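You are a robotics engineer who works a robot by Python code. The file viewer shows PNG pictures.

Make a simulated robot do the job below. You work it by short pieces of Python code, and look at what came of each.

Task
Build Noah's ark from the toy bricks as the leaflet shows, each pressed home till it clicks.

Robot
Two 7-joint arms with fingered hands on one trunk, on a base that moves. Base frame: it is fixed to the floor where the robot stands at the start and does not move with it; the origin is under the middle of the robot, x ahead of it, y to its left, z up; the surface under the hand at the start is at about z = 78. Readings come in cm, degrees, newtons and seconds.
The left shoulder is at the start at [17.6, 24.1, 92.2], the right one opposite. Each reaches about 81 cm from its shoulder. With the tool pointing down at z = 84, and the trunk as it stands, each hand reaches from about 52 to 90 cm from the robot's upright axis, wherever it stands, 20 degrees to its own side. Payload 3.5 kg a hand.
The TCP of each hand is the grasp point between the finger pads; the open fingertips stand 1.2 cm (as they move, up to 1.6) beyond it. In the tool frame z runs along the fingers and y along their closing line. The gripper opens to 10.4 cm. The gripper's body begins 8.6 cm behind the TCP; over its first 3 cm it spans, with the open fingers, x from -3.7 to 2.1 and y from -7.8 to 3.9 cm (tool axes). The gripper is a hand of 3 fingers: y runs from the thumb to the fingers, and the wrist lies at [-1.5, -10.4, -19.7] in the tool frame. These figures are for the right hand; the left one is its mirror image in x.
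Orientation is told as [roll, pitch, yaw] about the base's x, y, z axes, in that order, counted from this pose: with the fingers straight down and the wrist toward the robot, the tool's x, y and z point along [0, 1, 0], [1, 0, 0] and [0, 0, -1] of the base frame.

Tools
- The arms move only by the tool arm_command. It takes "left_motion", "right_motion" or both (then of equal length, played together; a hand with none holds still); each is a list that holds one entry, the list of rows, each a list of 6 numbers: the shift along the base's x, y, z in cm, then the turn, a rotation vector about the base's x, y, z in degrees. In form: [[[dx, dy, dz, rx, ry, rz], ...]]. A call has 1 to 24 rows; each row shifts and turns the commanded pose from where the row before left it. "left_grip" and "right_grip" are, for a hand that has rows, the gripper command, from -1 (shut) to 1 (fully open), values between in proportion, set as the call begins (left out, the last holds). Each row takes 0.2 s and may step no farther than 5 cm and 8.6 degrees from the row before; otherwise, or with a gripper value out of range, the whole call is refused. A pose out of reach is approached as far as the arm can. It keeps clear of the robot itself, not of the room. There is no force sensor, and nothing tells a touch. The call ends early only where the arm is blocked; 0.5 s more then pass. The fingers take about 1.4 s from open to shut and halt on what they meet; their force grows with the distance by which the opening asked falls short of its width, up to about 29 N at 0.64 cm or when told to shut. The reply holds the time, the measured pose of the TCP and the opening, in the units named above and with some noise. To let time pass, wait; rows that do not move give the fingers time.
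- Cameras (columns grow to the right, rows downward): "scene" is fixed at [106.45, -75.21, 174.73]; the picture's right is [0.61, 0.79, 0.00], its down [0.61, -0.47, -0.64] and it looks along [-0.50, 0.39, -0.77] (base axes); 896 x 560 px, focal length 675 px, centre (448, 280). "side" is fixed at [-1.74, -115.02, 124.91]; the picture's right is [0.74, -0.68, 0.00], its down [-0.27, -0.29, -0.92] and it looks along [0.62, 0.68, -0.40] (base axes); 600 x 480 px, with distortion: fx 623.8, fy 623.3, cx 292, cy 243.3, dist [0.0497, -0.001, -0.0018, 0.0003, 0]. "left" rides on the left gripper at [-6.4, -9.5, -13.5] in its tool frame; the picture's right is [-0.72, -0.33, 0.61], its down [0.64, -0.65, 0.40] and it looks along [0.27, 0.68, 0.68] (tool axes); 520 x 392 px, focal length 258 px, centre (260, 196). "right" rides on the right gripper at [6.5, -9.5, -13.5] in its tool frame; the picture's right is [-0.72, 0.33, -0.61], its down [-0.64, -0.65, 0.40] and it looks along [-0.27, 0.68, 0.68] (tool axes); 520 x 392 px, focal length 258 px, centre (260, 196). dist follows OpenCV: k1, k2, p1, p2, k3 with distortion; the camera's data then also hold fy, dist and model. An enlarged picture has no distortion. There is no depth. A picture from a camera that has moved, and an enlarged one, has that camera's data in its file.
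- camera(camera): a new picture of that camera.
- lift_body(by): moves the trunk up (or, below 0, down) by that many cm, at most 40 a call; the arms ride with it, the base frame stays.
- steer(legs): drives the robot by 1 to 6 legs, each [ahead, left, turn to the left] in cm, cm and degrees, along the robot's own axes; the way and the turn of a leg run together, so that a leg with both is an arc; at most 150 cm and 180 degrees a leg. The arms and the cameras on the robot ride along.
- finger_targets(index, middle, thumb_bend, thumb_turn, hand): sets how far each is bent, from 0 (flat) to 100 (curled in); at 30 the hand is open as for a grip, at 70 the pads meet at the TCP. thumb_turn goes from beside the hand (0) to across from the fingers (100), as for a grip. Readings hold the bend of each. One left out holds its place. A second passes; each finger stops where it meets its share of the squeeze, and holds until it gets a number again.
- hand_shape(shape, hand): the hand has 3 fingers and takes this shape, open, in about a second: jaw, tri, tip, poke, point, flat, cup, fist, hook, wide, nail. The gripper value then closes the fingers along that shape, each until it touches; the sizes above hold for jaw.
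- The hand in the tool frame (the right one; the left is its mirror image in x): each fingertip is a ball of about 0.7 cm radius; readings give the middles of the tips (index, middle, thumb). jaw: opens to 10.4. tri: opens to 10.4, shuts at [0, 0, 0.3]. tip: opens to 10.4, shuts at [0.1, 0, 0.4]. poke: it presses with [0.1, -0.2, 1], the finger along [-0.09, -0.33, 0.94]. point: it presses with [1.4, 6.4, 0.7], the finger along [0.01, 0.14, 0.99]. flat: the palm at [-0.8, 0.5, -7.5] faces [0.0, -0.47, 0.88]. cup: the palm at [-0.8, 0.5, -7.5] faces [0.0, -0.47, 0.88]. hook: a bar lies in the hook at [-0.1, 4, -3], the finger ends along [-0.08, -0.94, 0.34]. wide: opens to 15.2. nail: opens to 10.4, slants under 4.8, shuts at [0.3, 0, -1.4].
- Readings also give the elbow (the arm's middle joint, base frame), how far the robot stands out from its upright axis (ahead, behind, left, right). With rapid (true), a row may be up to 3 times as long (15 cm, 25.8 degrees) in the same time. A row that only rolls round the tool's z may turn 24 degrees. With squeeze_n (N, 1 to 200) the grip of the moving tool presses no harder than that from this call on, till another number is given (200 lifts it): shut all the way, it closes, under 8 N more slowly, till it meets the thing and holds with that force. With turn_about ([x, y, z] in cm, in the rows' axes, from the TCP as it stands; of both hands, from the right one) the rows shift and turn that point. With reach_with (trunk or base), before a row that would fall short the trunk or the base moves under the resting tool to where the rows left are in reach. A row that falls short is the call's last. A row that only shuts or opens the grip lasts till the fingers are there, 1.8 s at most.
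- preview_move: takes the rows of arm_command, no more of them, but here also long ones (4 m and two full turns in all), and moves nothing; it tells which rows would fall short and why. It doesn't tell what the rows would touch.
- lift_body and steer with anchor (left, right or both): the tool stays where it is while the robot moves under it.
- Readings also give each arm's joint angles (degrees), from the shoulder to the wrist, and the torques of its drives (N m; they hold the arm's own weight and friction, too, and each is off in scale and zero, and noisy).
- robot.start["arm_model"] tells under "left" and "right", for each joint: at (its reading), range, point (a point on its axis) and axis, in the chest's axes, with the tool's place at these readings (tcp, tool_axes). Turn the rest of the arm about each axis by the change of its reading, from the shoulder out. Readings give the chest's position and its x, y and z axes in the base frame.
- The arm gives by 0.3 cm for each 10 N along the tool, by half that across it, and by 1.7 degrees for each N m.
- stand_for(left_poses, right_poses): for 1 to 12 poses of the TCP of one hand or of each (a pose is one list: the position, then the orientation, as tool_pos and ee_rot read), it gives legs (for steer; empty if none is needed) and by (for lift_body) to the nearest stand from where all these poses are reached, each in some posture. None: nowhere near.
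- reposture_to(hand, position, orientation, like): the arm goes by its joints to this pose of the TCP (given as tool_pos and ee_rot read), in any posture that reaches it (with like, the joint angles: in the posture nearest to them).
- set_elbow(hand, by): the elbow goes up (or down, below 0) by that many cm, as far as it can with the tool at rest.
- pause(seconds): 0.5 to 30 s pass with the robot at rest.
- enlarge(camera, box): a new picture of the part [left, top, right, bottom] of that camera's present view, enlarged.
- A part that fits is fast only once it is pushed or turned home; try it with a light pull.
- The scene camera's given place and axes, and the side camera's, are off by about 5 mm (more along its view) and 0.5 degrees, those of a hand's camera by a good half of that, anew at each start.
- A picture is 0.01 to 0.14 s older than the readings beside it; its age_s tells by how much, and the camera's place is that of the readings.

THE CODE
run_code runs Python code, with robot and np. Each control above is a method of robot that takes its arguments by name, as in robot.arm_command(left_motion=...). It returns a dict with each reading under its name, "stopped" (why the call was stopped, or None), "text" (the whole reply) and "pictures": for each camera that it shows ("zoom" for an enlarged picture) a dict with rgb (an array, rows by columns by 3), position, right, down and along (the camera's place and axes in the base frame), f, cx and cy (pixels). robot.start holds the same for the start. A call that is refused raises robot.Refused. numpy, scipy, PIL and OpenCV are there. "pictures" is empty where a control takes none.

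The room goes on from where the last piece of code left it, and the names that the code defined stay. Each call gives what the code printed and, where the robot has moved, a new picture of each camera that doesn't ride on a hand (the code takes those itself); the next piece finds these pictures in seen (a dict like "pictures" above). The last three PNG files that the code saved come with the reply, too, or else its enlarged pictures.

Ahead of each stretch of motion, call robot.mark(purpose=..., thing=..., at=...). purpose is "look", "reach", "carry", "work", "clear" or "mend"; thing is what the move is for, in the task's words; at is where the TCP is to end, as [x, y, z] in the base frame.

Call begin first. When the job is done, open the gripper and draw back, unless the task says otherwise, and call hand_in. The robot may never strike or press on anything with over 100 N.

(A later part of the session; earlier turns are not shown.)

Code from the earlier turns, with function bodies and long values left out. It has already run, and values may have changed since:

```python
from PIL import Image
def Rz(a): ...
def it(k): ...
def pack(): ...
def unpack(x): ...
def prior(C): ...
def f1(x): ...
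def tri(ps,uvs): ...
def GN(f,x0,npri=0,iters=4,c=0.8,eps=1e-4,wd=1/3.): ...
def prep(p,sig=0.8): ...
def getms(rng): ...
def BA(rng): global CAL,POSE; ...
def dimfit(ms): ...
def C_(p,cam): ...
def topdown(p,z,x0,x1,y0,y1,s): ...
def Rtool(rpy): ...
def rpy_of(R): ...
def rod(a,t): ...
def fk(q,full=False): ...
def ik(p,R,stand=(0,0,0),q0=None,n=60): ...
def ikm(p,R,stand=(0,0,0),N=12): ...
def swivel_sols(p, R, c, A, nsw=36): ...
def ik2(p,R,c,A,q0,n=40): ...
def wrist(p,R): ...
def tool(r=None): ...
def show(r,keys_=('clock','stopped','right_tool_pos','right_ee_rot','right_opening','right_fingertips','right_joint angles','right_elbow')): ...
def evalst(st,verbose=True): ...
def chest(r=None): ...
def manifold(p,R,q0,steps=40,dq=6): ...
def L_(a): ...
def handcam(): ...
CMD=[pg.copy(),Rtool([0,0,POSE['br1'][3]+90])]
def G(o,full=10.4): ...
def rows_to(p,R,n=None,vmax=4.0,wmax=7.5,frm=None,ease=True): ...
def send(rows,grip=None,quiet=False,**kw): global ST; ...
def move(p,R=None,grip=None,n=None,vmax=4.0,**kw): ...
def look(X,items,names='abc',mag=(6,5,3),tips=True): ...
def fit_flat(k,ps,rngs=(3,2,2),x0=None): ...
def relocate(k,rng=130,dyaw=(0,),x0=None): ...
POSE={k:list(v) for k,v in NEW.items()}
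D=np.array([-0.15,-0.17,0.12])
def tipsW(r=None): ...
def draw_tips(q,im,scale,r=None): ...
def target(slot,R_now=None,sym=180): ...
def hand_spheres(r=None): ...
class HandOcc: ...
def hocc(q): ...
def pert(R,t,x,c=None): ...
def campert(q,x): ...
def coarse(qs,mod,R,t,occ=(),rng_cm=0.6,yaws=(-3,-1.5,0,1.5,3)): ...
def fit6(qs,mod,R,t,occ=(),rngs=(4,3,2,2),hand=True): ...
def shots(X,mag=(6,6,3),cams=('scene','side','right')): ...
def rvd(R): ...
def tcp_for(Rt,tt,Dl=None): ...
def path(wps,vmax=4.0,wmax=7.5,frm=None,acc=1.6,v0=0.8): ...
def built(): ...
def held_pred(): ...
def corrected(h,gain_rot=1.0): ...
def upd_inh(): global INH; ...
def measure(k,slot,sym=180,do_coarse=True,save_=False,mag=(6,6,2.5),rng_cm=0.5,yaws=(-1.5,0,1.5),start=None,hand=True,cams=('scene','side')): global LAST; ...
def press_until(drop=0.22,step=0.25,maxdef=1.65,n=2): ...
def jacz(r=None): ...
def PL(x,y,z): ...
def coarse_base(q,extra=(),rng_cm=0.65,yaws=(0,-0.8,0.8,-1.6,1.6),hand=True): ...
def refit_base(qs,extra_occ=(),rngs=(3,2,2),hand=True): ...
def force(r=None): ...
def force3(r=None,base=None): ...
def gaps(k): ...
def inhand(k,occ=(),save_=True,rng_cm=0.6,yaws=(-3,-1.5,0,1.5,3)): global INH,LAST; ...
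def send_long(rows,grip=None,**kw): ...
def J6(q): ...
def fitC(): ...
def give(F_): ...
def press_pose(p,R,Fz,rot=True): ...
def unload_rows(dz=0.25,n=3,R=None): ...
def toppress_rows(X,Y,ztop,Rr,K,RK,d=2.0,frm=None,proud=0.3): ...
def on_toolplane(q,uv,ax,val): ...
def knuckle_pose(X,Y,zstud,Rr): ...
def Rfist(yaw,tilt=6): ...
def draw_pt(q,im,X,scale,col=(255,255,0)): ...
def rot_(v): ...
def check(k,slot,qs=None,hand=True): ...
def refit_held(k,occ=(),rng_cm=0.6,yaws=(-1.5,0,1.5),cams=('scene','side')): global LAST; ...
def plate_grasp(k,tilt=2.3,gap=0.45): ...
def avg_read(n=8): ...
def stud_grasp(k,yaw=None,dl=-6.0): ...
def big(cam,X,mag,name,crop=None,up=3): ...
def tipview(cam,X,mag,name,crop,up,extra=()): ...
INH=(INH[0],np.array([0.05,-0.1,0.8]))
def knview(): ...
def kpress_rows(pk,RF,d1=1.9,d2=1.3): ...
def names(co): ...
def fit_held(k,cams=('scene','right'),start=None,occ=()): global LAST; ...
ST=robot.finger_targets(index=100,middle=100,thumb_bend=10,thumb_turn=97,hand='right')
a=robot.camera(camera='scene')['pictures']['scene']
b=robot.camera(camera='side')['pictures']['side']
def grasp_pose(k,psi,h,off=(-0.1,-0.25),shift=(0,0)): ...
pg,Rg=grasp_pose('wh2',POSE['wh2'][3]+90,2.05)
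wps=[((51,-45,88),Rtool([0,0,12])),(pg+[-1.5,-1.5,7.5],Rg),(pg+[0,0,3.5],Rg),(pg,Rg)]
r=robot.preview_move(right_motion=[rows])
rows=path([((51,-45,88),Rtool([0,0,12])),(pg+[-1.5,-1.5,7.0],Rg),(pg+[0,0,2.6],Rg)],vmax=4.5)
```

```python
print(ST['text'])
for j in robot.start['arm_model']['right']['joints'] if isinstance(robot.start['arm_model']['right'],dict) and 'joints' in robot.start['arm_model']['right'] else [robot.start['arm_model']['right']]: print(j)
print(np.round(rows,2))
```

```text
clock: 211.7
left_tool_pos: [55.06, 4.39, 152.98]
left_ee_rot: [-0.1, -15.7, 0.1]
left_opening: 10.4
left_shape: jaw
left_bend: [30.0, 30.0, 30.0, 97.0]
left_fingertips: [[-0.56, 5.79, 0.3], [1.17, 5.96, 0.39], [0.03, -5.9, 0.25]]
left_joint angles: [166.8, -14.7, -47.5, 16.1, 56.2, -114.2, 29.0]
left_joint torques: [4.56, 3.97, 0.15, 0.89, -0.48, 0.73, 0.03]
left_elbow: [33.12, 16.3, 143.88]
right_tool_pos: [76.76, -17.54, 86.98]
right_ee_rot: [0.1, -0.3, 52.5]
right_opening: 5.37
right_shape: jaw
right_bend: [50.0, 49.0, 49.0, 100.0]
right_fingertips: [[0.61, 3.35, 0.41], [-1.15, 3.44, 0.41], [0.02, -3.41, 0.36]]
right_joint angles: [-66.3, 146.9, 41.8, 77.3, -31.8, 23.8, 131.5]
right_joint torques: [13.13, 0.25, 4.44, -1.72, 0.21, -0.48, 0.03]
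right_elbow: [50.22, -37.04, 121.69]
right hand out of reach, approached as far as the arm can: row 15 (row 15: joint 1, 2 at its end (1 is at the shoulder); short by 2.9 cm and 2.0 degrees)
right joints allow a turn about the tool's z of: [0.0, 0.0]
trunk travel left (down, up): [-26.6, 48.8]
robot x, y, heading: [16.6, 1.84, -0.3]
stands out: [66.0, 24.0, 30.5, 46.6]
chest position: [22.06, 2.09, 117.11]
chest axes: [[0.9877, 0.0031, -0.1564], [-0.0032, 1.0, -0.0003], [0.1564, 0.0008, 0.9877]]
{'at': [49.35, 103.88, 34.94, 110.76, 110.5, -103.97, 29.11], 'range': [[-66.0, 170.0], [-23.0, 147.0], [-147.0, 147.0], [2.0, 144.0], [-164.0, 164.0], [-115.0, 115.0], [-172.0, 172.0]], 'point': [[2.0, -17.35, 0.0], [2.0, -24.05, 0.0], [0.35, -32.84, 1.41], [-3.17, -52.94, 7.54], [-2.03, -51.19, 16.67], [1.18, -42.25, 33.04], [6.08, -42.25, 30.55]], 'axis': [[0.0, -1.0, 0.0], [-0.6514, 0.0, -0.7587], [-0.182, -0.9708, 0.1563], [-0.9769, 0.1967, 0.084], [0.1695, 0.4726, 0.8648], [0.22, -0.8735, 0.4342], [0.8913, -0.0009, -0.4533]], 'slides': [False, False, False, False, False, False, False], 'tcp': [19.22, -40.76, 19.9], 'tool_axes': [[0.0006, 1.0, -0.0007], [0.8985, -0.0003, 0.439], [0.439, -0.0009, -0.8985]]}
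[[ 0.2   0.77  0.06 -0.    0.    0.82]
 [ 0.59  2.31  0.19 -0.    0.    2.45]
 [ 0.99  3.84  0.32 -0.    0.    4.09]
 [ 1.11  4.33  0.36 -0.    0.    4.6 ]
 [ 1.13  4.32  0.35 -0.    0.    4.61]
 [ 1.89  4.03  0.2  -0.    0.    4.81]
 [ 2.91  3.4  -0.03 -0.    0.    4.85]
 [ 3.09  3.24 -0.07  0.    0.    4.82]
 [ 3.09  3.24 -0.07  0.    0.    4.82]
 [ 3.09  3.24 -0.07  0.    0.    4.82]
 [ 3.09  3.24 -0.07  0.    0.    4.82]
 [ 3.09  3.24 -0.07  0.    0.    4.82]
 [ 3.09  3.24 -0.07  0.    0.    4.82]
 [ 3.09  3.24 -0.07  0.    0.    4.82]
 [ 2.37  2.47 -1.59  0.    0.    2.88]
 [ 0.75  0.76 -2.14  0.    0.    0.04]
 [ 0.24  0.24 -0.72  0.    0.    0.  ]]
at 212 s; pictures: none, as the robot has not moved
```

```python
RNG=np.array(robot.start['arm_model']['right']['range'])
def fkW(q):
    c,A=chest(); pp,Rt_,ax,pt=fk(np.array(q,float),True); return c+A@pp,A@Rt_,c+A@pt[3]
q=np.array(ST['right_joint angles']); print(fkW(q)[0],fkW(q)[2],rpy_of(fkW(q)[1]))
def ik(q,p,R,n=30):
    q=np.array(q,float)
    for i in range(n):
        p_,R_,e=fkW(q); er=np.r_[(np.array(p)-p_)/100,np.radians(rvd(R@R_.T))]
        if np.linalg.norm(er)<1e-6: break
        dq=np.degrees(np.linalg.pinv(J6(q),rcond=1e-4)@er); q+=dq*min(1,10/max(np.abs(dq).max(),1e-9))
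    return q,np.linalg.norm(er)
def selfmotion(q,p,R,step=4,n=90,sgn=1):
    out=[]; prev=None; q,_=ik(q,p,R)
    for i in range(n):
        v=np.linalg.svd(J6(q))[2][-1]
        if prev is None: v=v*sgn*np.sign(v[2])
        elif v@prev<0: v=-v
        prev=v; out.append(q.copy()); q,e=ik(q+step*v,p,R)
    return out
def marg(q): return np.minimum(q-RNG[:,0],RNG[:,1]-q).min()
p_,R_=fkW(q)[:2]
for sgn in (1,-1):
    print('dir',sgn)
    for s in selfmotion(q,p_,R_,step=6,n=45,sgn=sgn)[::3]: print(np.round(s),np.round(fkW(s)[2],1),round(marg(s),1))
```

```text
[ 76.87713274 -17.44693397  86.94559755] [ 50.15778382 -36.73826318 121.41925641] [ 1.91100431e-02 -2.30926005e-01  5.27081013e+01]
dir 1
[-66. 147.  42.  77. -32.  24. 132.] [ 50.2 -36.7 121.4] -0.3
[-70. 144.  49.  77. -45.  27. 140.] [ 49.7 -37.9 119.9] -3.9
[-75. 141.  59.  77. -57.  31. 147.] [ 49.2 -38.9 118. ] -8.8
[-81. 139.  70.  77. -67.  36. 151.] [ 48.7 -39.7 115.9] -14.9
[-88. 138.  82.  77. -77.  41. 154.] [ 48.1 -40.1 113.5] -22.0
[-96. 137.  94.  77. -85.  47. 156.] [ 47.6 -40.2 110.9] -29.6
[-103.  138.  107.   77.  -92.   53.  156.] [ 47.  -39.9 108.3] -37.4
[-111.  141.  120.   77. -100.   60.  155.] [ 46.6 -39.  105.7] -44.7
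[-117.  145.  133.   77. -107.   67.  153.] [ 46.2 -37.6 103.1] -51.3
[-123.  150.  145.   77. -115.   74.  151.] [ 45.8 -35.6 100.6] -56.7
[-127.  156.  156.   77. -123.   81.  147.] [ 45.6 -33.   98.5] -60.7
[-129.  163.  167.   77. -132.   87.  142.] [ 45.6 -29.9  97. ] -63.2
[-130.  171.  178.   77. -142.   93.  136.] [ 45.8 -26.5  96.1] -64.2
[-130.  178.  188.   77. -152.   97.  129.] [ 46.1 -23.1  96. ] -63.9
[-128.  186.  197.   77. -162.  100.  122.] [ 46.5 -19.8  96.5] -62.3
dir -1
[-66. 147.  42.  77. -32.  24. 132.] [ 50.2 -36.7 121.4] -0.3
[-64. 150.  35.  77. -18.  22. 122.] [ 50.5 -35.6 122.6] -2.8
[-61. 153.  30.  77.  -5.  21. 112.] [ 50.9 -34.4 123.7] -5.7
[-60. 156.  25.  77.   9.  21. 102.] [ 51.2 -33.2 124.5] -8.7
[-58. 159.  19.  77.  22.  22.  93.] [ 51.5 -31.8 125.3] -12.0
[-57. 163.  14.  77.  36.  25.  83.] [ 51.8 -30.1 126. ] -15.8
[-56. 167.   7.  77.  49.  28.  75.] [ 52.1 -28.1 126.6] -20.4
[-56. 173.  -0.  77.  62.  33.  68.] [ 52.4 -25.6 126.9] -25.9
[-56. 179.  -9.  77.  74.  39.  64.] [ 52.7 -22.6 126.8] -32.4
[-58. 186. -19.  77.  85.  47.  62.] [ 52.9 -19.4 126. ] -39.4
[-61. 193. -29.  77.  94.  55.  61.] [ 52.9 -16.3 124.5] -46.3
[-66. 199. -40.  77. 103.  63.  63.] [ 52.7 -13.6 122.4] -52.4
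[-71. 204. -52.  77. 111.  70.  65.] [ 52.4 -11.4 119.9] -57.4
[-78. 208. -64.  77. 119.  77.  69.] [ 51.9  -9.9 117.1] -61.1
[-85. 210. -77.  77. 127.  83.  73.] [ 51.4  -9.  114.2] -63.4
at 212 s; pictures: none, as the robot has not moved
```

```python
from scipy.optimize import least_squares
qn=np.array(ST['right_joint angles'])
hov=pg+[0,0,6.0]
# other-branch postures at the hover
qb0=np.array([qn[0]+180,180-qn[1],qn[2]-180,*qn[3:]]); qb0,e=ik(qb0,hov,Rg); print(np.round(qb0),e)
QB=[s for sg in (1,-1) for s in selfmotion(qb0,hov,Rg,step=8,n=25,sgn=sg) if marg(s)>8]
QB=sorted(QB,key=lambda s:fkW(s)[2][2])
for s in QB[::3]: print(np.round(s),np.round(fkW(s)[2],1),round(marg(s),1))
def sim(qa,qb,n=21):
    P=[];T=[]
    for s in np.linspace(0,1,n):
        p_,R_,e=fkW(qa+(qb-qa)*s); P.append(p_); T.append(np.degrees(np.arccos(-R_[2,2])))
    P=np.array(P); d=P[-1]-P[0]; u=np.clip((P-P[0])@d/(d@d),0,1); dev=np.linalg.norm(P-P[0]-u[:,None]*d,axis=1)
    return P,np.array(T),dev
for s in QB[::3]:
    P,T,dev=sim(qn,s); print(np.round(s[:3]),'dev',round(dev.max(),1),'zmin',round(P[:,2].min(),1),'tilt',round(T.max()),np.round(P[10],1))
```

```text
[ 107.   26. -133.   64.  -30.   30.  128.] 4.190482787816721e-07
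[  57.    8.   -9.   64. -139.   85.  134.] [ 48.2 -25.7  98.8] 24.5
[  59.   16.  -24.   64. -126.   79.  140.] [ 48.4 -29.3 100.2] 31.6
[  64.   24.  -40.   64. -113.   71.  145.] [ 48.7 -32.2 102.4] 26.9
[  71.   29.  -57.   64. -101.   62.  148.] [ 49.2 -34.4 105.2] 24.1
[ 79.  32. -74.  64. -89.  54. 149.] [ 49.8 -35.6 108.3] 23.2
[ 87.  33. -91.  64. -77.  47. 148.] [ 50.4 -35.9 111.4] 24.4
[  95.   32. -106.   64.  -63.   40.  144.] [ 51.1 -35.6 114.3] 28.2
[ 102.   30. -121.   64.  -47.   34.  137.] [ 51.7 -34.6 116.9] 26.4
[ 107.   26. -133.   64.  -30.   30.  128.] [ 52.1 -33.3 118.9] 14.3
code142:12: RuntimeWarning: invalid value encountered in arccos
  p_,R_,e=fkW(qa+(qb-qa)*s); P.append(p_); T.append(np.degrees(np.arccos(-R_[2,2])))
Traceback (most recent call last):
  File "code142", line 16, in <module>
    P,T,dev=sim(qn,s); print(np.round(s[:3]),'dev',round(dev.max(),1),'zmin',round(P[:,2].min(),1),'tilt',round(T.max()),np.round(P[10],1))
                                                                                                          ~~~~~^^^^^^^^^
ValueError: cannot convert float NaN to integer
at 212 s; pictures: none, as the robot has not moved
```

```python
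def sim(qa,qb,n=21):
    P=[];T=[]
    for s in np.linspace(0,1,n):
        p_,R_,e=fkW(qa+(qb-qa)*s); P.append(p_); T.append(np.degrees(np.arccos(np.clip(-R_[2,2],-1,1))))
    P=np.array(P); d=P[-1]-P[0]; u=np.clip((P-P[0])@d/(d@d+1e-9),0,1); dev=np.linalg.norm(P-P[0]-u[:,None]*d,axis=1)
    return P,np.array(T),dev
for s in QB[::3]:
    P,T,dev=sim(qn,s); print(np.round(s[:3]),'dev',round(dev.max(),1),'zmin',round(P[:,2].min(),1),'tilt',round(T.max()),np.round(P[10],1))
# two legs
from scipy.optimize import minimize
def cost(qm,qb,ret=False):
    P1,T1,d1=sim(qn,qm,11); P2,T2,d2=sim(qm,qb,11); P=np.vstack([P1,P2])
    L=np.linalg.norm(np.diff(P,axis=0),axis=1).sum()
    c=L+0.2*max(T1.max(),T2.max())+5*max(0,86.3-P[:,2].min())+3*max(0,8-marg(qm))+2*max(0,max(d1.max(),d2.max())-8)
    return (P1,P2,T1,T2,d1,d2) if ret else c
best=None
for qb in QB[3:20:4]:
    qm=np.array([0,92,-30,130,-40,50,130.]) 
    r=minimize(cost,qm,args=(qb,),method='Powell',options=dict(maxfev=900,xtol=0.5,ftol=1e-2))
    print(np.round(qb),np.round(r.x),round(r.fun,1))
    if best is None or r.fun<best[0]: best=(r.fun,r.x,qb)
P1,P2,T1,T2,d1,d2=cost(best[1],best[2],True); print(np.round(P1,1),np.round(P2,1),np.round(T1),np.round(T2),np.round(d1),np.round(d2))
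```

```text
[57.  8. -9.] dev 50.0 zmin 75.6 tilt 20 [ 60.4 -64.3  89.2]
[ 59.  16. -24.] dev 48.7 zmin 76.4 tilt 18 [ 61. -63.  89.]
[ 64.  24. -40.] dev 48.0 zmin 77.1 tilt 17 [ 61.4 -62.3  88.9]
[ 71.  29. -57.] dev 47.9 zmin 77.4 tilt 16 [ 61.6 -61.9  88.6]
[ 79.  32. -74.] dev 48.1 zmin 77.4 tilt 16 [ 61.6 -61.8  87.9]
[ 87.  33. -91.] dev 48.5 zmin 77.0 tilt 18 [ 61.4 -61.4  86.7]
[  95.   32. -106.] dev 48.9 zmin 76.2 tilt 21 [ 61.1 -60.7  84.9]
[ 102.   30. -121.] dev 49.0 zmin 75.1 tilt 25 [ 60.8 -59.4  82.8]
[ 107.   26. -133.] dev 48.7 zmin 73.9 tilt 29 [ 60.5 -57.7  80.7]
[  59.   16.  -24.   64. -126.   79.  140.] [ -4. 110. -18. 120.  61.  21.  35.] 66.5
[  66.   26.  -46.   64. -109.   68.  146.] [  2. 114. -24. 125.  66.  21.  19.] 66.7
[ 76.  31. -68.  64. -93.  57. 149.] [  4.  89.  15. 131. -74.  54. 139.] 72.2
[ 87.  33. -91.  64. -77.  47. 148.] [  2.  92.  -8. 116.  17.  -2.  78.] 72.6
[  98.   31. -111.   64.  -58.   38.  142.] [-12.  99.   4. 135.  12. -20.  54.] 77.0
[[ 76.9 -17.4  86.9]
 [ 75.9 -20.4  89. ]
 [ 74.8 -23.1  90.8]
 [ 73.4 -25.4  92.5]
 [ 72.  -27.2  94. ]
 [ 70.5 -28.6  95.3]
 [ 69.1 -29.5  96.4]
 [ 67.7 -29.9  97.3]
 [ 66.4 -29.8  98. ]
 [ 65.2 -29.2  98.5]
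 [ 64.2 -28.2  99. ]] [[ 64.2 -28.2  99. ]
 [ 65.7 -28.7 101.9]
 [ 66.2 -28.8 103.2]
 [ 66.6 -28.5 102.6]
 [ 67.4 -27.6 100.4]
 [ 68.8 -26.3  97.3]
 [ 70.8 -24.4  93.7]
 [ 73.2 -22.2  90.4]
 [ 75.7 -19.7  87.8]
 [ 78.  -17.2  86.3]
 [ 80.  -14.6  86.3]] [ 0.  2.  3.  6.  9. 13. 17. 22. 26. 31. 35.] [35. 45. 51. 54. 52. 48. 41. 32. 22. 11.  0.] [0. 2. 3. 4. 4. 4. 4. 4. 3. 2. 0.] [0. 3. 5. 4. 3. 2. 2. 2. 2. 2. 0.]
at 212 s; pictures: none, as the robot has not moved
```

```python
res=[]
seed=np.array([50,60,-60,130,-70,40,140.])
for x in (52,56,60,64):
  for y in (-34,-28,-22,-16):
    for z in (90,96):
      for psi in (55,75):
        R_=Rtool([0,0,psi]); q0_,e=ik(seed,(x,y,z),R_)
        if e>1e-4: continue
        S=[s for sg in (1,-1) for s in selfmotion(q0_,(x,y,z),R_,step=12,n=7,sgn=sg) if marg(s)>5 and s[1]<72]
        for s in S:
            P,T,dev=sim(qn,s,9); res.append((dev.max()+0.2*T.max()+3*max(0,86-P[:,2].min()),x,y,z,psi,np.round(s),round(dev.max(),1),round(T.max()),round(P[:,2].min(),1),round(P[:,1].min(),1)))
res.sort(key=lambda r:r[0])
for r in res[:12]: print(r)
```

```text
(np.float64(12.270097453390044), 60, -34, 96, 55, array([ 23.,  70.,  -0., 110., -84.,  78., 147.]), np.float64(10.6), 8, np.float64(86.9), np.float64(-42.9))
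(np.float64(14.511119803008556), 60, -34, 90, 55, array([ 15.,  68.,  -3., 109., -87.,  70., 142.]), np.float64(12.5), 10, np.float64(86.9), np.float64(-44.5))
(np.float64(14.876599912447086), 60, -34, 96, 75, array([ 34.,  56.,  -1., 101., -86., 100., 128.]), np.float64(13.1), 9, np.float64(86.9), np.float64(-46.3))
(np.float64(14.936238058935114), 60, -34, 96, 75, array([ 35.,  62.,  -7., 101., -81.,  94., 128.]), np.float64(13.0), 10, np.float64(86.9), np.float64(-46.1))
(np.float64(15.345612569640021), 60, -34, 96, 75, array([ 38.,  67., -14., 101., -77.,  88., 127.]), np.float64(13.3), 10, np.float64(86.9), np.float64(-46.1))
(np.float64(15.791528348363732), 64, -34, 96, 55, array([ 37.,  60.,  -9., 101., -91.,  86., 145.]), np.float64(13.8), 10, np.float64(86.9), np.float64(-47.4))
(np.float64(15.927197987030434), 60, -28, 96, 55, array([ 30.,  60.,  -5., 118., -94.,  84., 159.]), np.float64(14.3), 8, np.float64(86.9), np.float64(-42.0))
(np.float64(15.928067755878901), 64, -34, 96, 55, array([ 36.,  54.,  -2., 101., -96.,  92., 145.]), np.float64(14.0), 9, np.float64(86.9), np.float64(-47.7))
(np.float64(15.95099555961744), 56, -28, 96, 75, array([ 27.,  63.,  -3., 118., -82.,  88., 140.]), np.float64(14.4), 8, np.float64(86.9), np.float64(-40.4))
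(np.float64(16.065371798736788), 64, -34, 96, 55, array([ 40.,  66., -16., 101., -87.,  80., 145.]), np.float64(14.0), 11, np.float64(86.9), np.float64(-47.4))
(np.float64(16.092511057682017), 60, -34, 96, 75, array([ 42.,  72., -22., 101., -73.,  83., 125.]), np.float64(13.8), 11, np.float64(86.9), np.float64(-46.6))
(np.float64(16.12115500024358), 60, -28, 96, 55, array([ 32.,  66., -11., 118., -91.,  77., 159.]), np.float64(14.4), 9, np.float64(86.9), np.float64(-42.0))
at 212 s; pictures: none, as the robot has not moved
```

```python
def cost2(qm,qb,ret=False):
    P1,T1,d1=sim(qn,qm,9); P2,T2,d2=sim(qm,qb,9); P=np.vstack([P1,P2])
    L=np.linalg.norm(np.diff(P,axis=0),axis=1).sum()
    c=L+1.0*max(T1.max(),T2.max())+8*max(0,86.3-P[:,2].min())+3*max(0,8-marg(qm))+2*max(0,max(d1.max(),d2.max())-7)+3*max(0,-36-P[:,1].min())
    return (P1,P2,T1,T2,d1,d2) if ret else c
best=None
for qb in QB[6:20:4]:
    r=minimize(cost2,np.array([10,92,-5,130,-74,60,145.]),args=(qb,),method='Nelder-Mead',options=dict(maxfev=1200,initial_simplex=np.array([10,92,-5,130,-74,60,145.])+np.vstack([np.zeros(7),10*np.eye(7)])))
    print(np.round(qb),np.round(r.x),round(r.fun,1))
    if best is None or r.fun<best[0]: best=(r.fun,r.x,qb)
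P1,P2,T1,T2,d1,d2=cost2(best[1],best[2],True); print(np.round(P1,1),np.round(P2,1),np.round(T1),np.round(T2),np.round(d1),np.round(d2),rpy_of(fkW(best[1])[1]))
```

```text
[  64.   24.  -40.   64. -113.   71.  145.] [  4.  70.  20. 130. -96.  74. 164.] 78.5
[ 73.  30. -62.  64. -97.  60. 148.] [  8.  77.  15. 129. -93.  70. 164.] 78.7
[ 85.  33. -85.  64. -81.  49. 148.] [ 11.  84.  12. 132. -90.  65. 164.] 82.9
[  95.   32. -106.   64.  -63.   40.  144.] [ 21.  96.   5. 136. -85.  59. 164.] 91.7
[[ 76.9 -17.4  86.9]
 [ 74.6 -24.   90.7]
 [ 71.3 -29.3  93.7]
 [ 67.5 -33.   95.7]
 [ 63.9 -35.2  96.8]
 [ 60.9 -36.   97.3]
 [ 58.8 -35.5  97.5]
 [ 57.7 -34.   97.8]
 [ 57.5 -31.7  98.7]] [[ 57.5 -31.7  98.7]
 [ 60.7 -32.7  96.9]
 [ 63.9 -32.6  94.7]
 [ 67.  -31.3  92.3]
 [ 70.1 -28.8  90.1]
 [ 72.9 -25.5  88.2]
 [ 75.6 -21.8  86.9]
 [ 77.9 -18.   86.3]
 [ 80.  -14.6  86.3]] [ 0.  3.  5.  7.  7.  7.  6.  7. 10.] [10.  8.  7.  9. 10. 10.  8.  5.  0.] [0. 4. 6. 7. 7. 6. 4. 2. 0.] [0. 3. 5. 6. 6. 5. 4. 2. 0.] [-9.65596488 -1.27336335 47.36628992]
at 212 s; pictures: none, as the robot has not moved
```

```python
qM=best[1].copy(); qM[6]=158
pM,RM,_=fkW(qM); print(np.round(pM,1),np.round(rpy_of(RM),1)); P,T,dev=sim(qn,qM,9); print(np.round(P,1),T.max(),dev.max())
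robot.mark(purpose='mend',thing='white 2x4 brick',at=L_(pM))
try:
    ST=robot.reposture_to(hand='right',position=L_(pM),orientation=L_(rpy_of(RM)),like=L_(qM)); show(ST); CMD[0],CMD[1]=tool(); print(ST['text'][-900:])
except robot.Refused as e: print('refused',e)
```

```text
[ 57.7 -32.1  98.7] [-13.3  -0.3  52.1]
[[ 76.9 -17.4  86.9]
 [ 74.6 -24.1  90.7]
 [ 71.3 -29.4  93.7]
 [ 67.6 -33.1  95.7]
 [ 64.  -35.4  96.8]
 [ 61.  -36.2  97.3]
 [ 58.9 -35.8  97.5]
 [ 57.9 -34.3  97.8]
 [ 57.7 -32.1  98.7]] 13.333929568339672 6.8645451593764255
clock=214.7 stopped=None tool_pos=[57.8, -32.07, 98.77] ee_rot=[-13.5, -0.4, 52.1] opening=5.38 fingertips=[[0.61, 3.35, 0.41], [-1.12, 3.47, 0.39], [0.02, -3.41, 0.36]] joint angles=[4.4, 69.5, 20.0, 130.2, -96.5, 75.0, 158.0] elbow=[26.35, -50.74, 107.0]
.0, 30.0, 97.0]
left_fingertips: [[-0.56, 5.79, 0.3], [1.17, 5.96, 0.39], [0.03, -5.9, 0.25]]
left_joint angles: [166.8, -14.8, -47.2, 16.0, 55.8, -114.2, 28.9]
left_joint torques: [5.36, 3.72, -0.04, 0.7, -0.51, 0.73, 0.02]
left_elbow: [33.12, 16.3, 143.88]
right_tool_pos: [57.8, -32.07, 98.77]
right_ee_rot: [-13.5, -0.4, 52.1]
right_opening: 5.38
right_shape: jaw
right_bend: [49.0, 49.0, 49.0, 100.0]
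right_fingertips: [[0.61, 3.35, 0.41], [-1.12, 3.47, 0.39], [0.02, -3.41, 0.36]]
right_joint angles: [4.4, 69.5, 20.0, 130.2, -96.5, 75.0, 158.0]
right_joint torques: [3.94, 9.09, 5.02, 0.41, 0.15, -0.77, 0.04]
right_elbow: [26.35, -50.74, 107.0]
trunk travel left (down, up): [-26.6, 48.8]
robot x, y, heading: [16.6, 1.84, -0.3]
stands out: [46.2, 24.0, 30.5, 60.1]
chest position: [22.06, 2.03, 117.1]
chest axes: [[0.9877, 0.0032, -0.1564], [-0.0032, 1.0, 0.0003], [0.1564, 0.0002, 0.9877]]
at 215 s; pictures: scene, side
```

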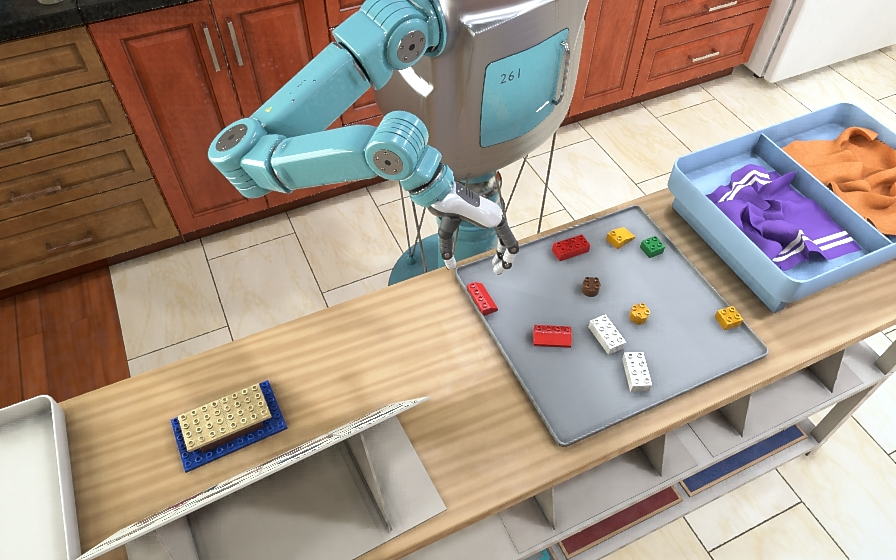

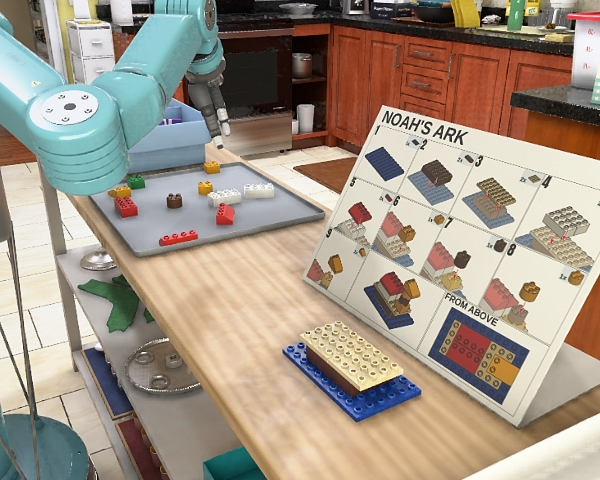

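```python
_send0=send
def send(rows,grip=None,quiet=False,**kw):
    r=_send0(rows,grip,quiet,**kw)
    if 'out of reach' in r['text']:
        print('SHORT:',[l for l in r['text'].split('\n') if 'out of reach' in l]); CMD[0],CMD[1]=tool(); r['stopped']=r['stopped'] or 'short'
    return r
robot.mark(purpose='reach',thing='white 2x4 brick',at=L_(pg))
rows=path([(pg+[-2,-1.5,7.0],Rg),(pg+[0,0,2.4],Rg)],vmax=4.5)
print(robot.preview_move(right_motion=[rows])['text'])
send(rows); gaps('wh2')
qs=look(np.array(POSE['wh2'][:3])+[0,0,2],[it('wh2')],mag=(6,6,2.5))
```

```text
every row is in reach
right fingertips at the last pose, as now bent (base frame): [[81.4, -11.5, 82.3], [82.9, -12.4, 82.3], [77.9, -17.5, 82.4]]
clock=217.3 stopped=None tool_pos=[80.16, -14.48, 82.44] ee_rot=[0.3, 0.2, 55.0] opening=5.38 fingertips=[[0.61, 3.35, 0.41], [-1.12, 3.47, 0.39], [0.02, -3.41, 0.36]] joint angles=[61.2, 20.5, -37.6, 58.8, -116.0, 68.0, 140.3] elbow=[48.18, -30.44, 100.93]
  meas-cmd [ 0.17  0.16 -0.3 ] [0.01 0.36 0.09]
tips in brick frame [[-0.67, 3.82, 3.73], [1.06, 3.95, 3.74], [-0.07, -2.93, 3.8]]
at 217 s; pictures: scene, side, a.png, b.png, c.png
```

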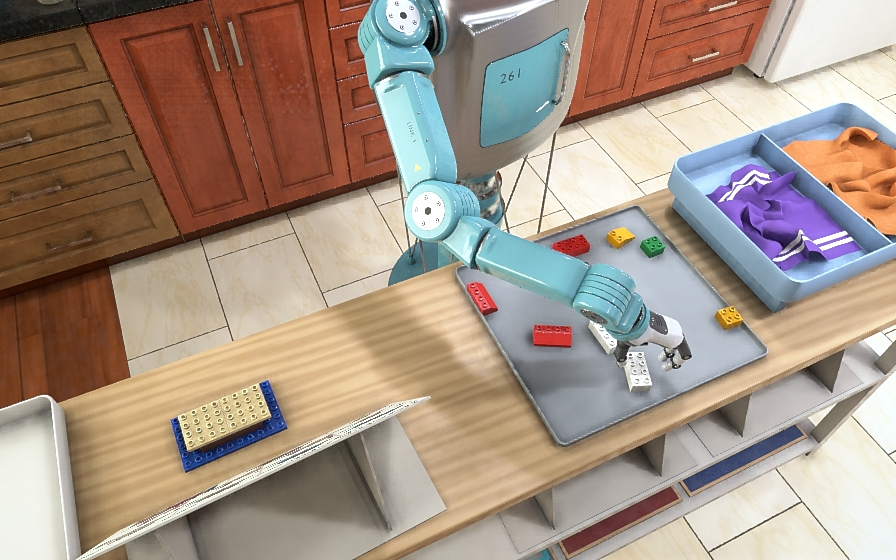

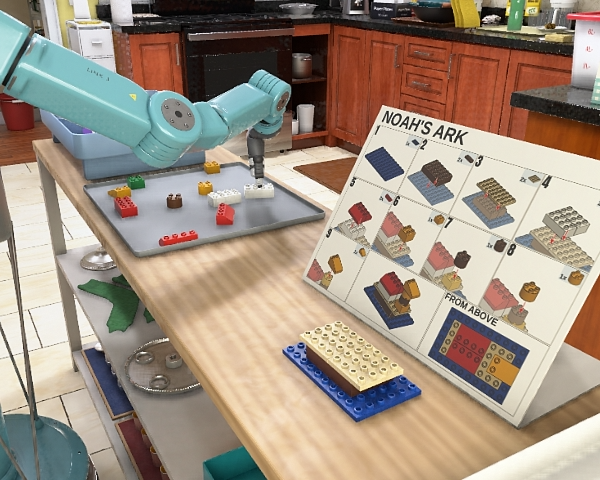

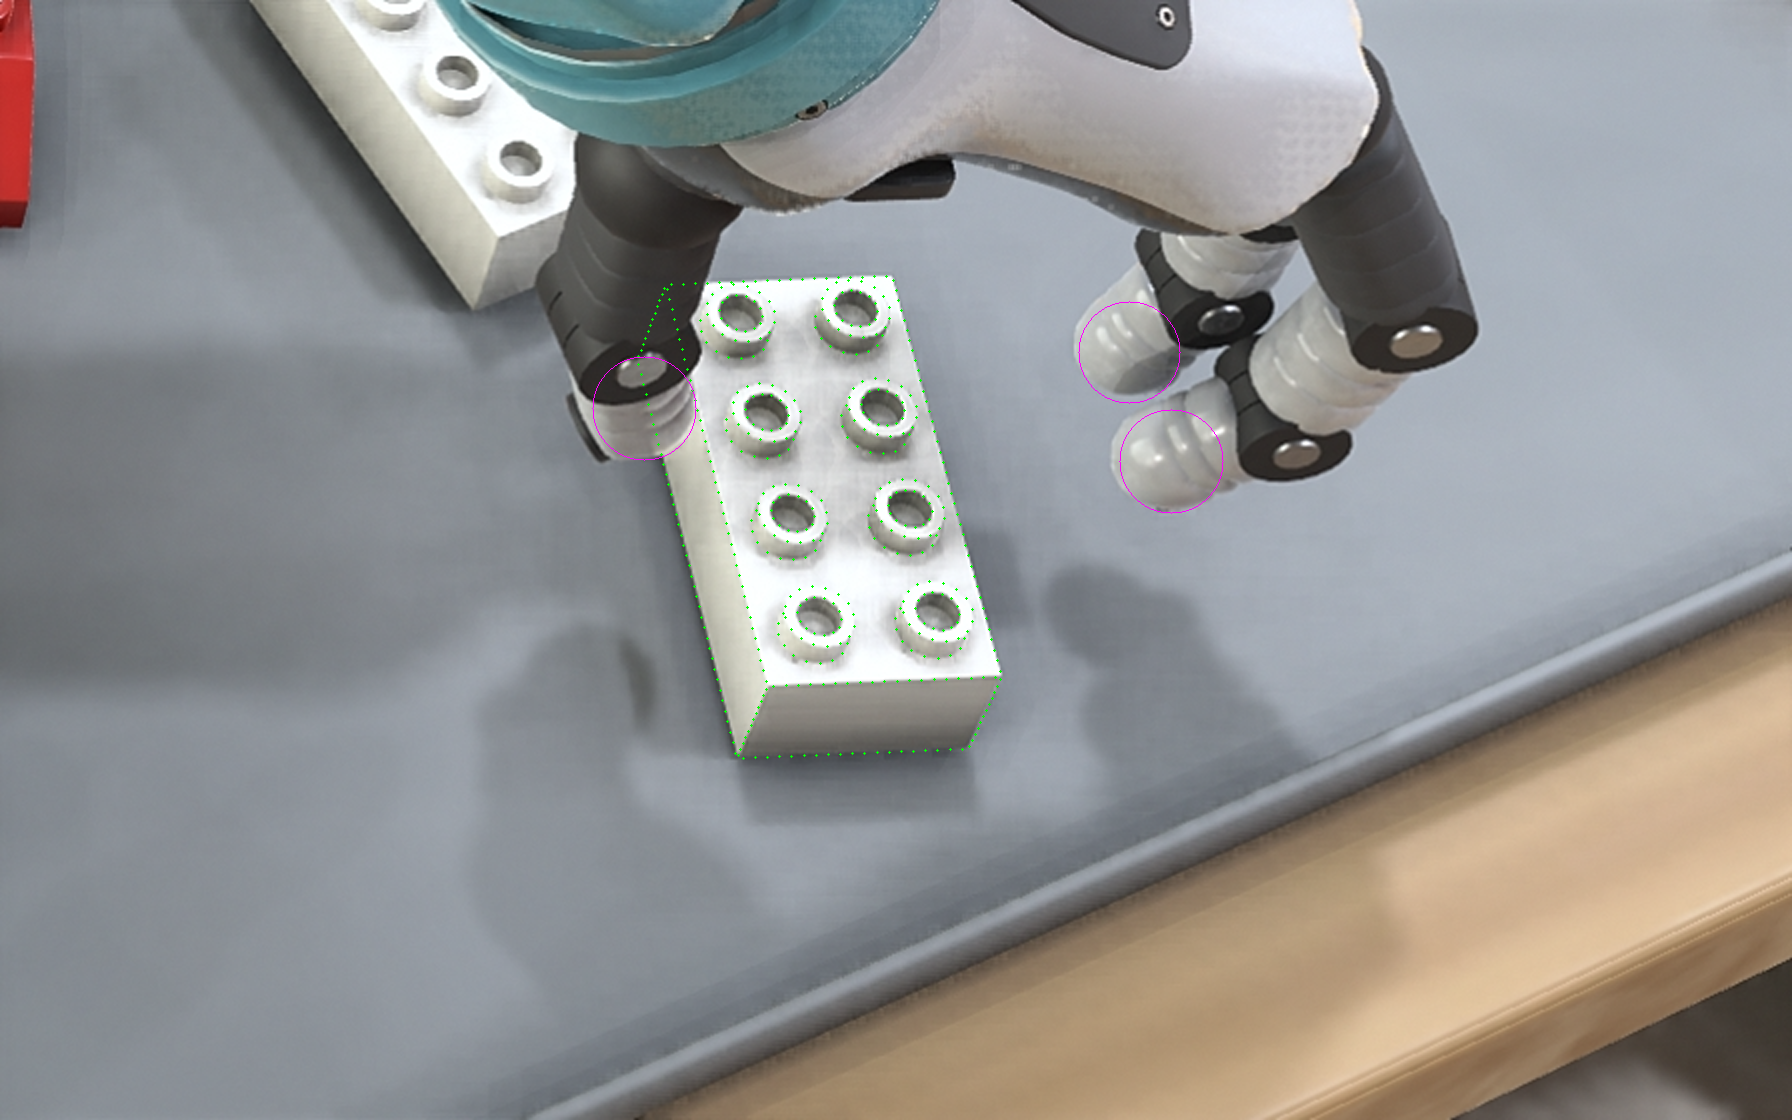

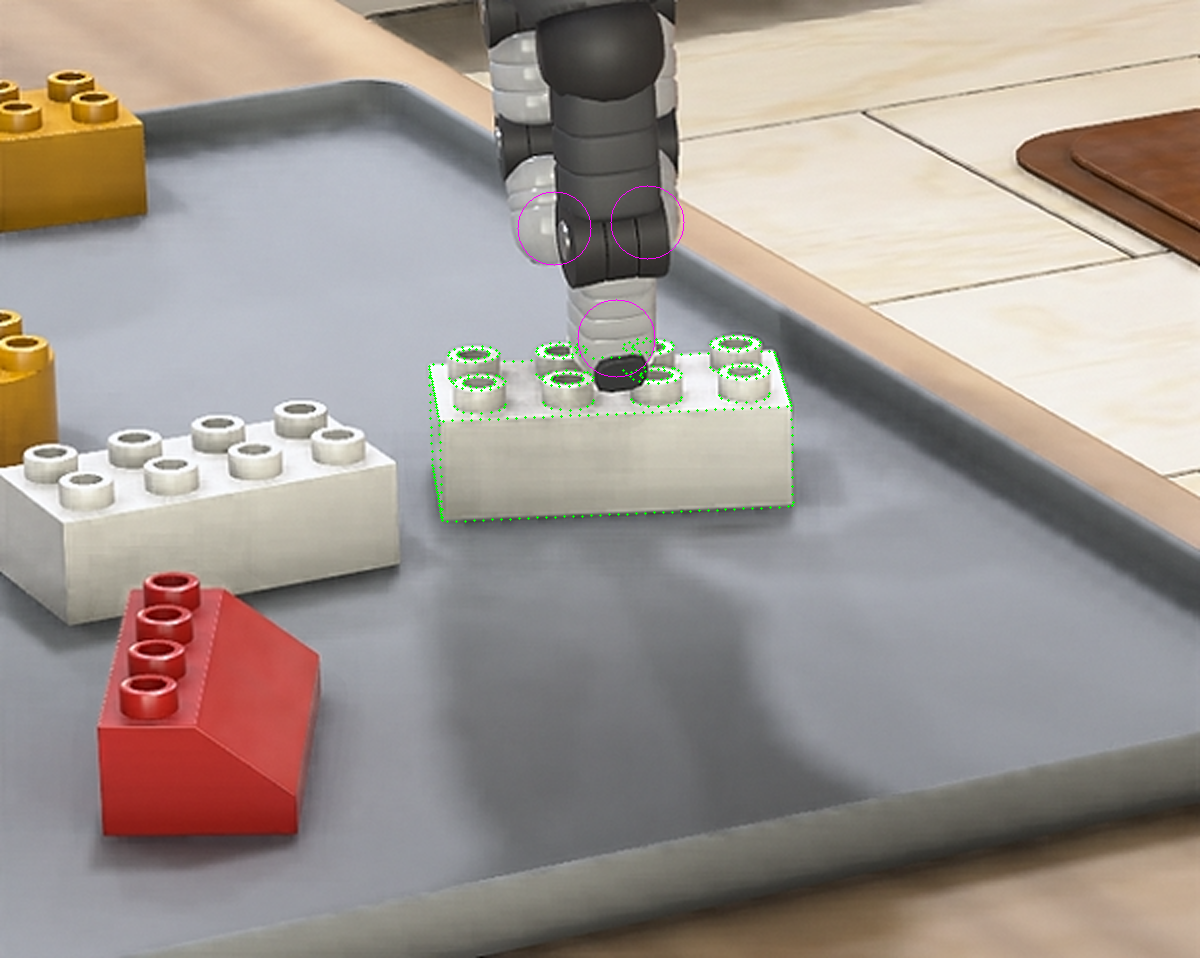

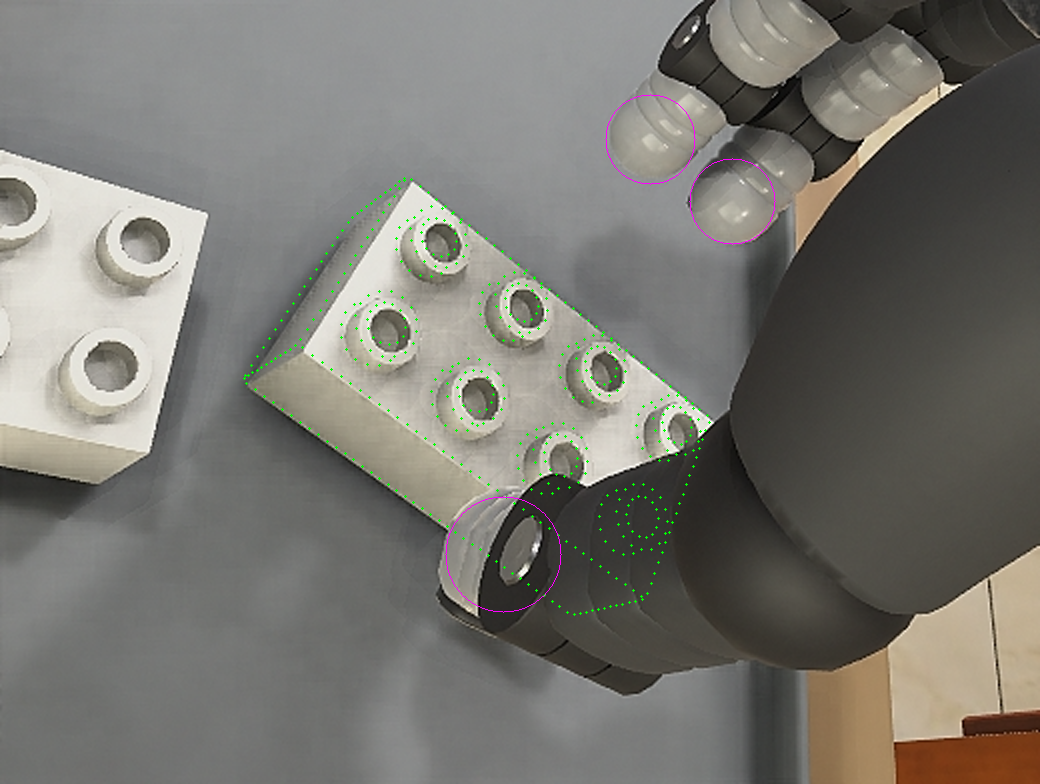

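```python
send(rows_to(pg+[-0.12,-0.12,0.12],Rg,n=3)); gaps('wh2')
robot.mark(purpose='reach',thing='white 2x4 brick',at=L_(pg))
send([[0]*6],-1); gaps('wh2'); print(ST['right_bend'])
inhand('wh2',occ=[it('wh1')])
```

```text
clock=218.5 stopped=None tool_pos=[79.87, -14.81, 80.29] ee_rot=[0.3, 0.3, 54.8] opening=5.38 fingertips=[[0.61, 3.35, 0.41], [-1.12, 3.47, 0.39], [0.02, -3.41, 0.36]] joint angles=[59.7, 20.0, -37.7, 56.4, -115.8, 65.6, 137.8] elbow=[47.77, -30.53, 100.42]
  meas-cmd [ 0.   -0.05 -0.17] [-0.07  0.42 -0.11]
tips in brick frame [[-0.7, 3.39, 1.57], [1.03, 3.51, 1.58], [-0.12, -3.37, 1.66]]
clock=220.0 stopped=None tool_pos=[79.86, -14.84, 80.34] ee_rot=[0.3, 0.3, 54.8] opening=2.57 fingertips=[[0.58, 1.79, 0.43], [-1.06, 1.82, 0.48], [0.07, -2.26, 0.34]] joint angles=[59.7, 20.1, -37.7, 56.5, -115.8, 65.7, 137.9] elbow=[47.77, -30.53, 100.42]
  meas-cmd [-0.01 -0.08 -0.12] [-0.07  0.42 -0.11]
tips in brick frame [[-0.67, 1.8, 1.61], [0.97, 1.83, 1.55], [-0.16, -2.25, 1.72]]
[62.0, 62.0, 58.0, 100.0]
moved by [-0.14 -0.18  0.05] [ 0.16 -0.14 -2.43] [('scene', 391, 0.26), ('side', 351, 0.25)] [0.01 0.01 0.01 0.32 0.29 0.19]
in hand [-0.09 -0.23  2.  ]
at 220 s; pictures: scene, side, a.png, b.png, c.png
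```

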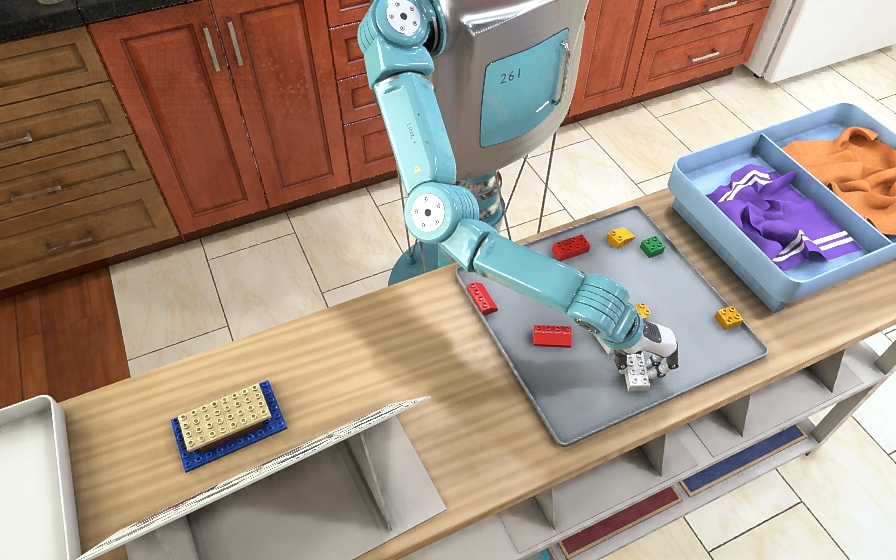

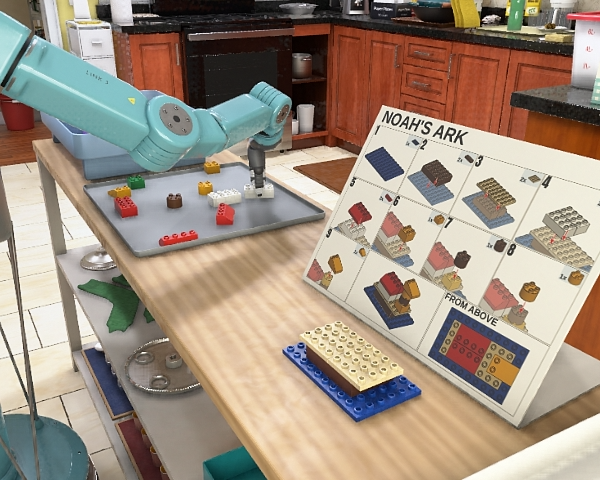

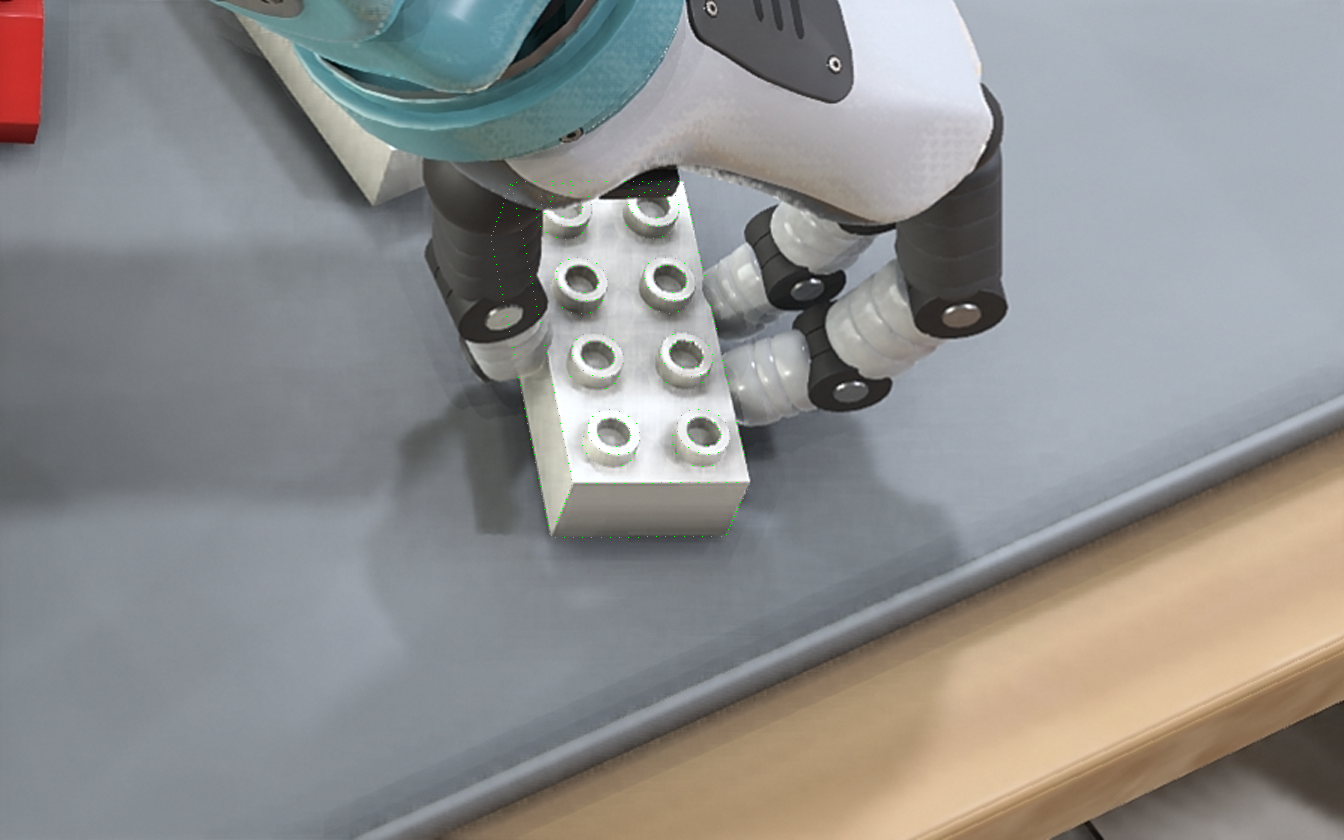

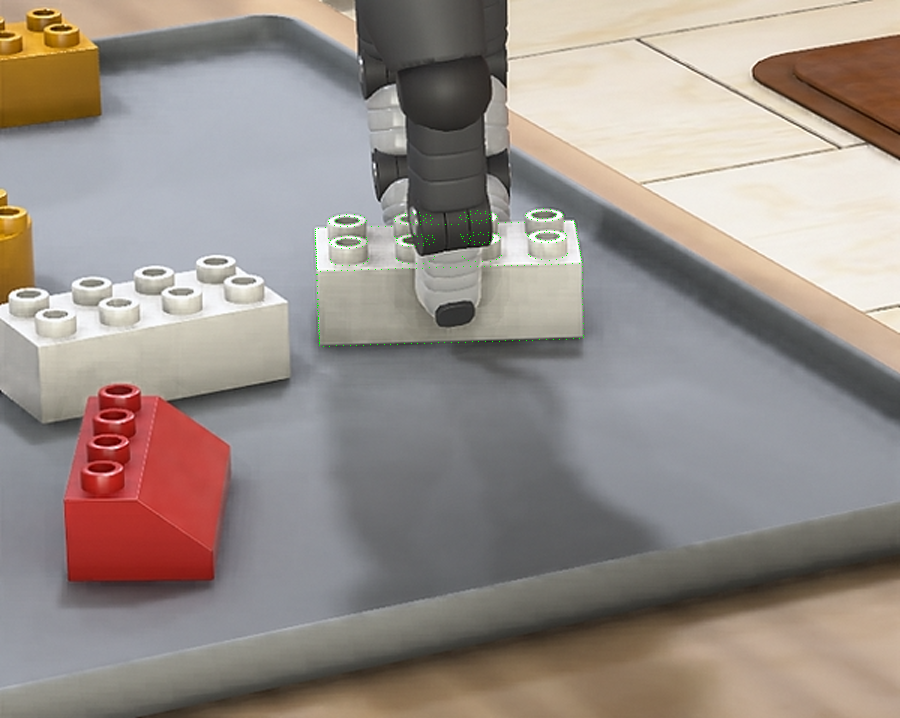

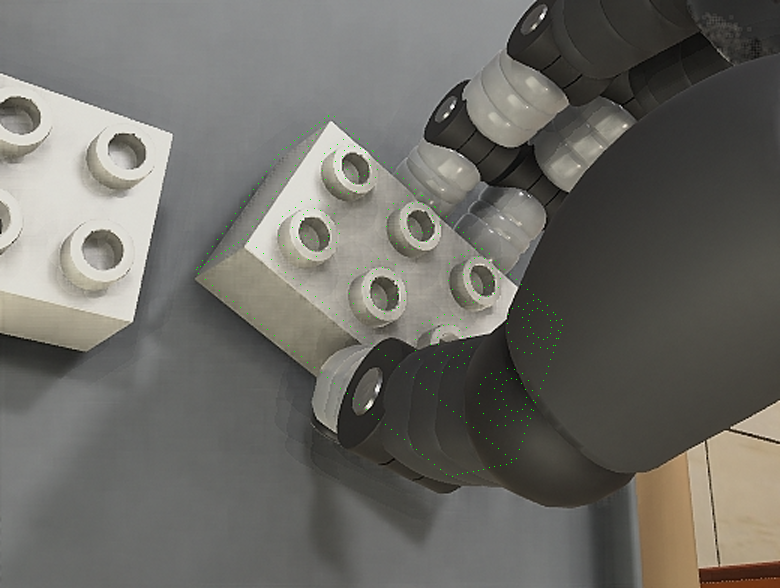

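```python
def hover_for(slot,psi,sym,h,shift=(0,0)):
    Rn=Rtool([0,0,psi])@INH[0]; Rt,tt=target(slot,Rn,sym)
    return tcp_for(Rt,tt+[0,0,h]+Rz(POSE['base'][3])@np.array([shift[0],shift[1],0]))
ph,Rh=hover_for('whN',-10,180,1.2); print(ph,rpy_of(Rh))
robot.mark(purpose='carry',thing='white 2x4 brick',at=L_(ph))
rows=path([(CMD[0]+[0,0,6.5],CMD[1]),((52,-44,88),Rtool([0,0,8])),(ph+[0,1.5,3.2],Rh),(ph,Rh)],vmax=4.5)
print(len(rows),robot.preview_move(right_motion=[rows])['text'])
send(rows); t0=np.array(ST['right_joint torques'])
R,t,Rt,tt=measure('wh2','whN',save_=True); upd_inh(); print(np.round(INH[1],2))
```

```text
[ 45.79707611 -70.35926515  84.29591512] [ 0.3286545   0.51010278 -8.37976695]
20 every row is in reach
right fingertips at the last pose, as now bent (base frame): [[47.6, -70.0, 83.8], [47.3, -71.7, 83.8], [43.4, -69.9, 83.9]]
clock=224.4 stopped=None tool_pos=[45.52, -70.5, 84.24] ee_rot=[0.7, 0.9, -8.3] opening=2.11 fingertips=[[0.58, 1.79, 0.43], [-1.11, 1.65, 0.45], [0.14, -2.15, 0.27]] joint angles=[-4.8, 50.3, 59.8, 66.6, -116.0, 79.4, 132.8] elbow=[21.53, -46.71, 99.85]
  meas-cmd [-0.28 -0.14 -0.06] [0.42 0.33 0.08]
base moved [0.   0.01 0.   0.  ] 0.49 | held-seat [-0.219  0.263  1.061] turn [ 0.94 -1.24 -0.3 ] [('scene', 197, 0.26), ('side', 364, 0.51)] sd [0.19 0.31 0.14]
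[-0.12 -0.23  2.08]
at 224 s; pictures: scene, side, a.png, b.png
```

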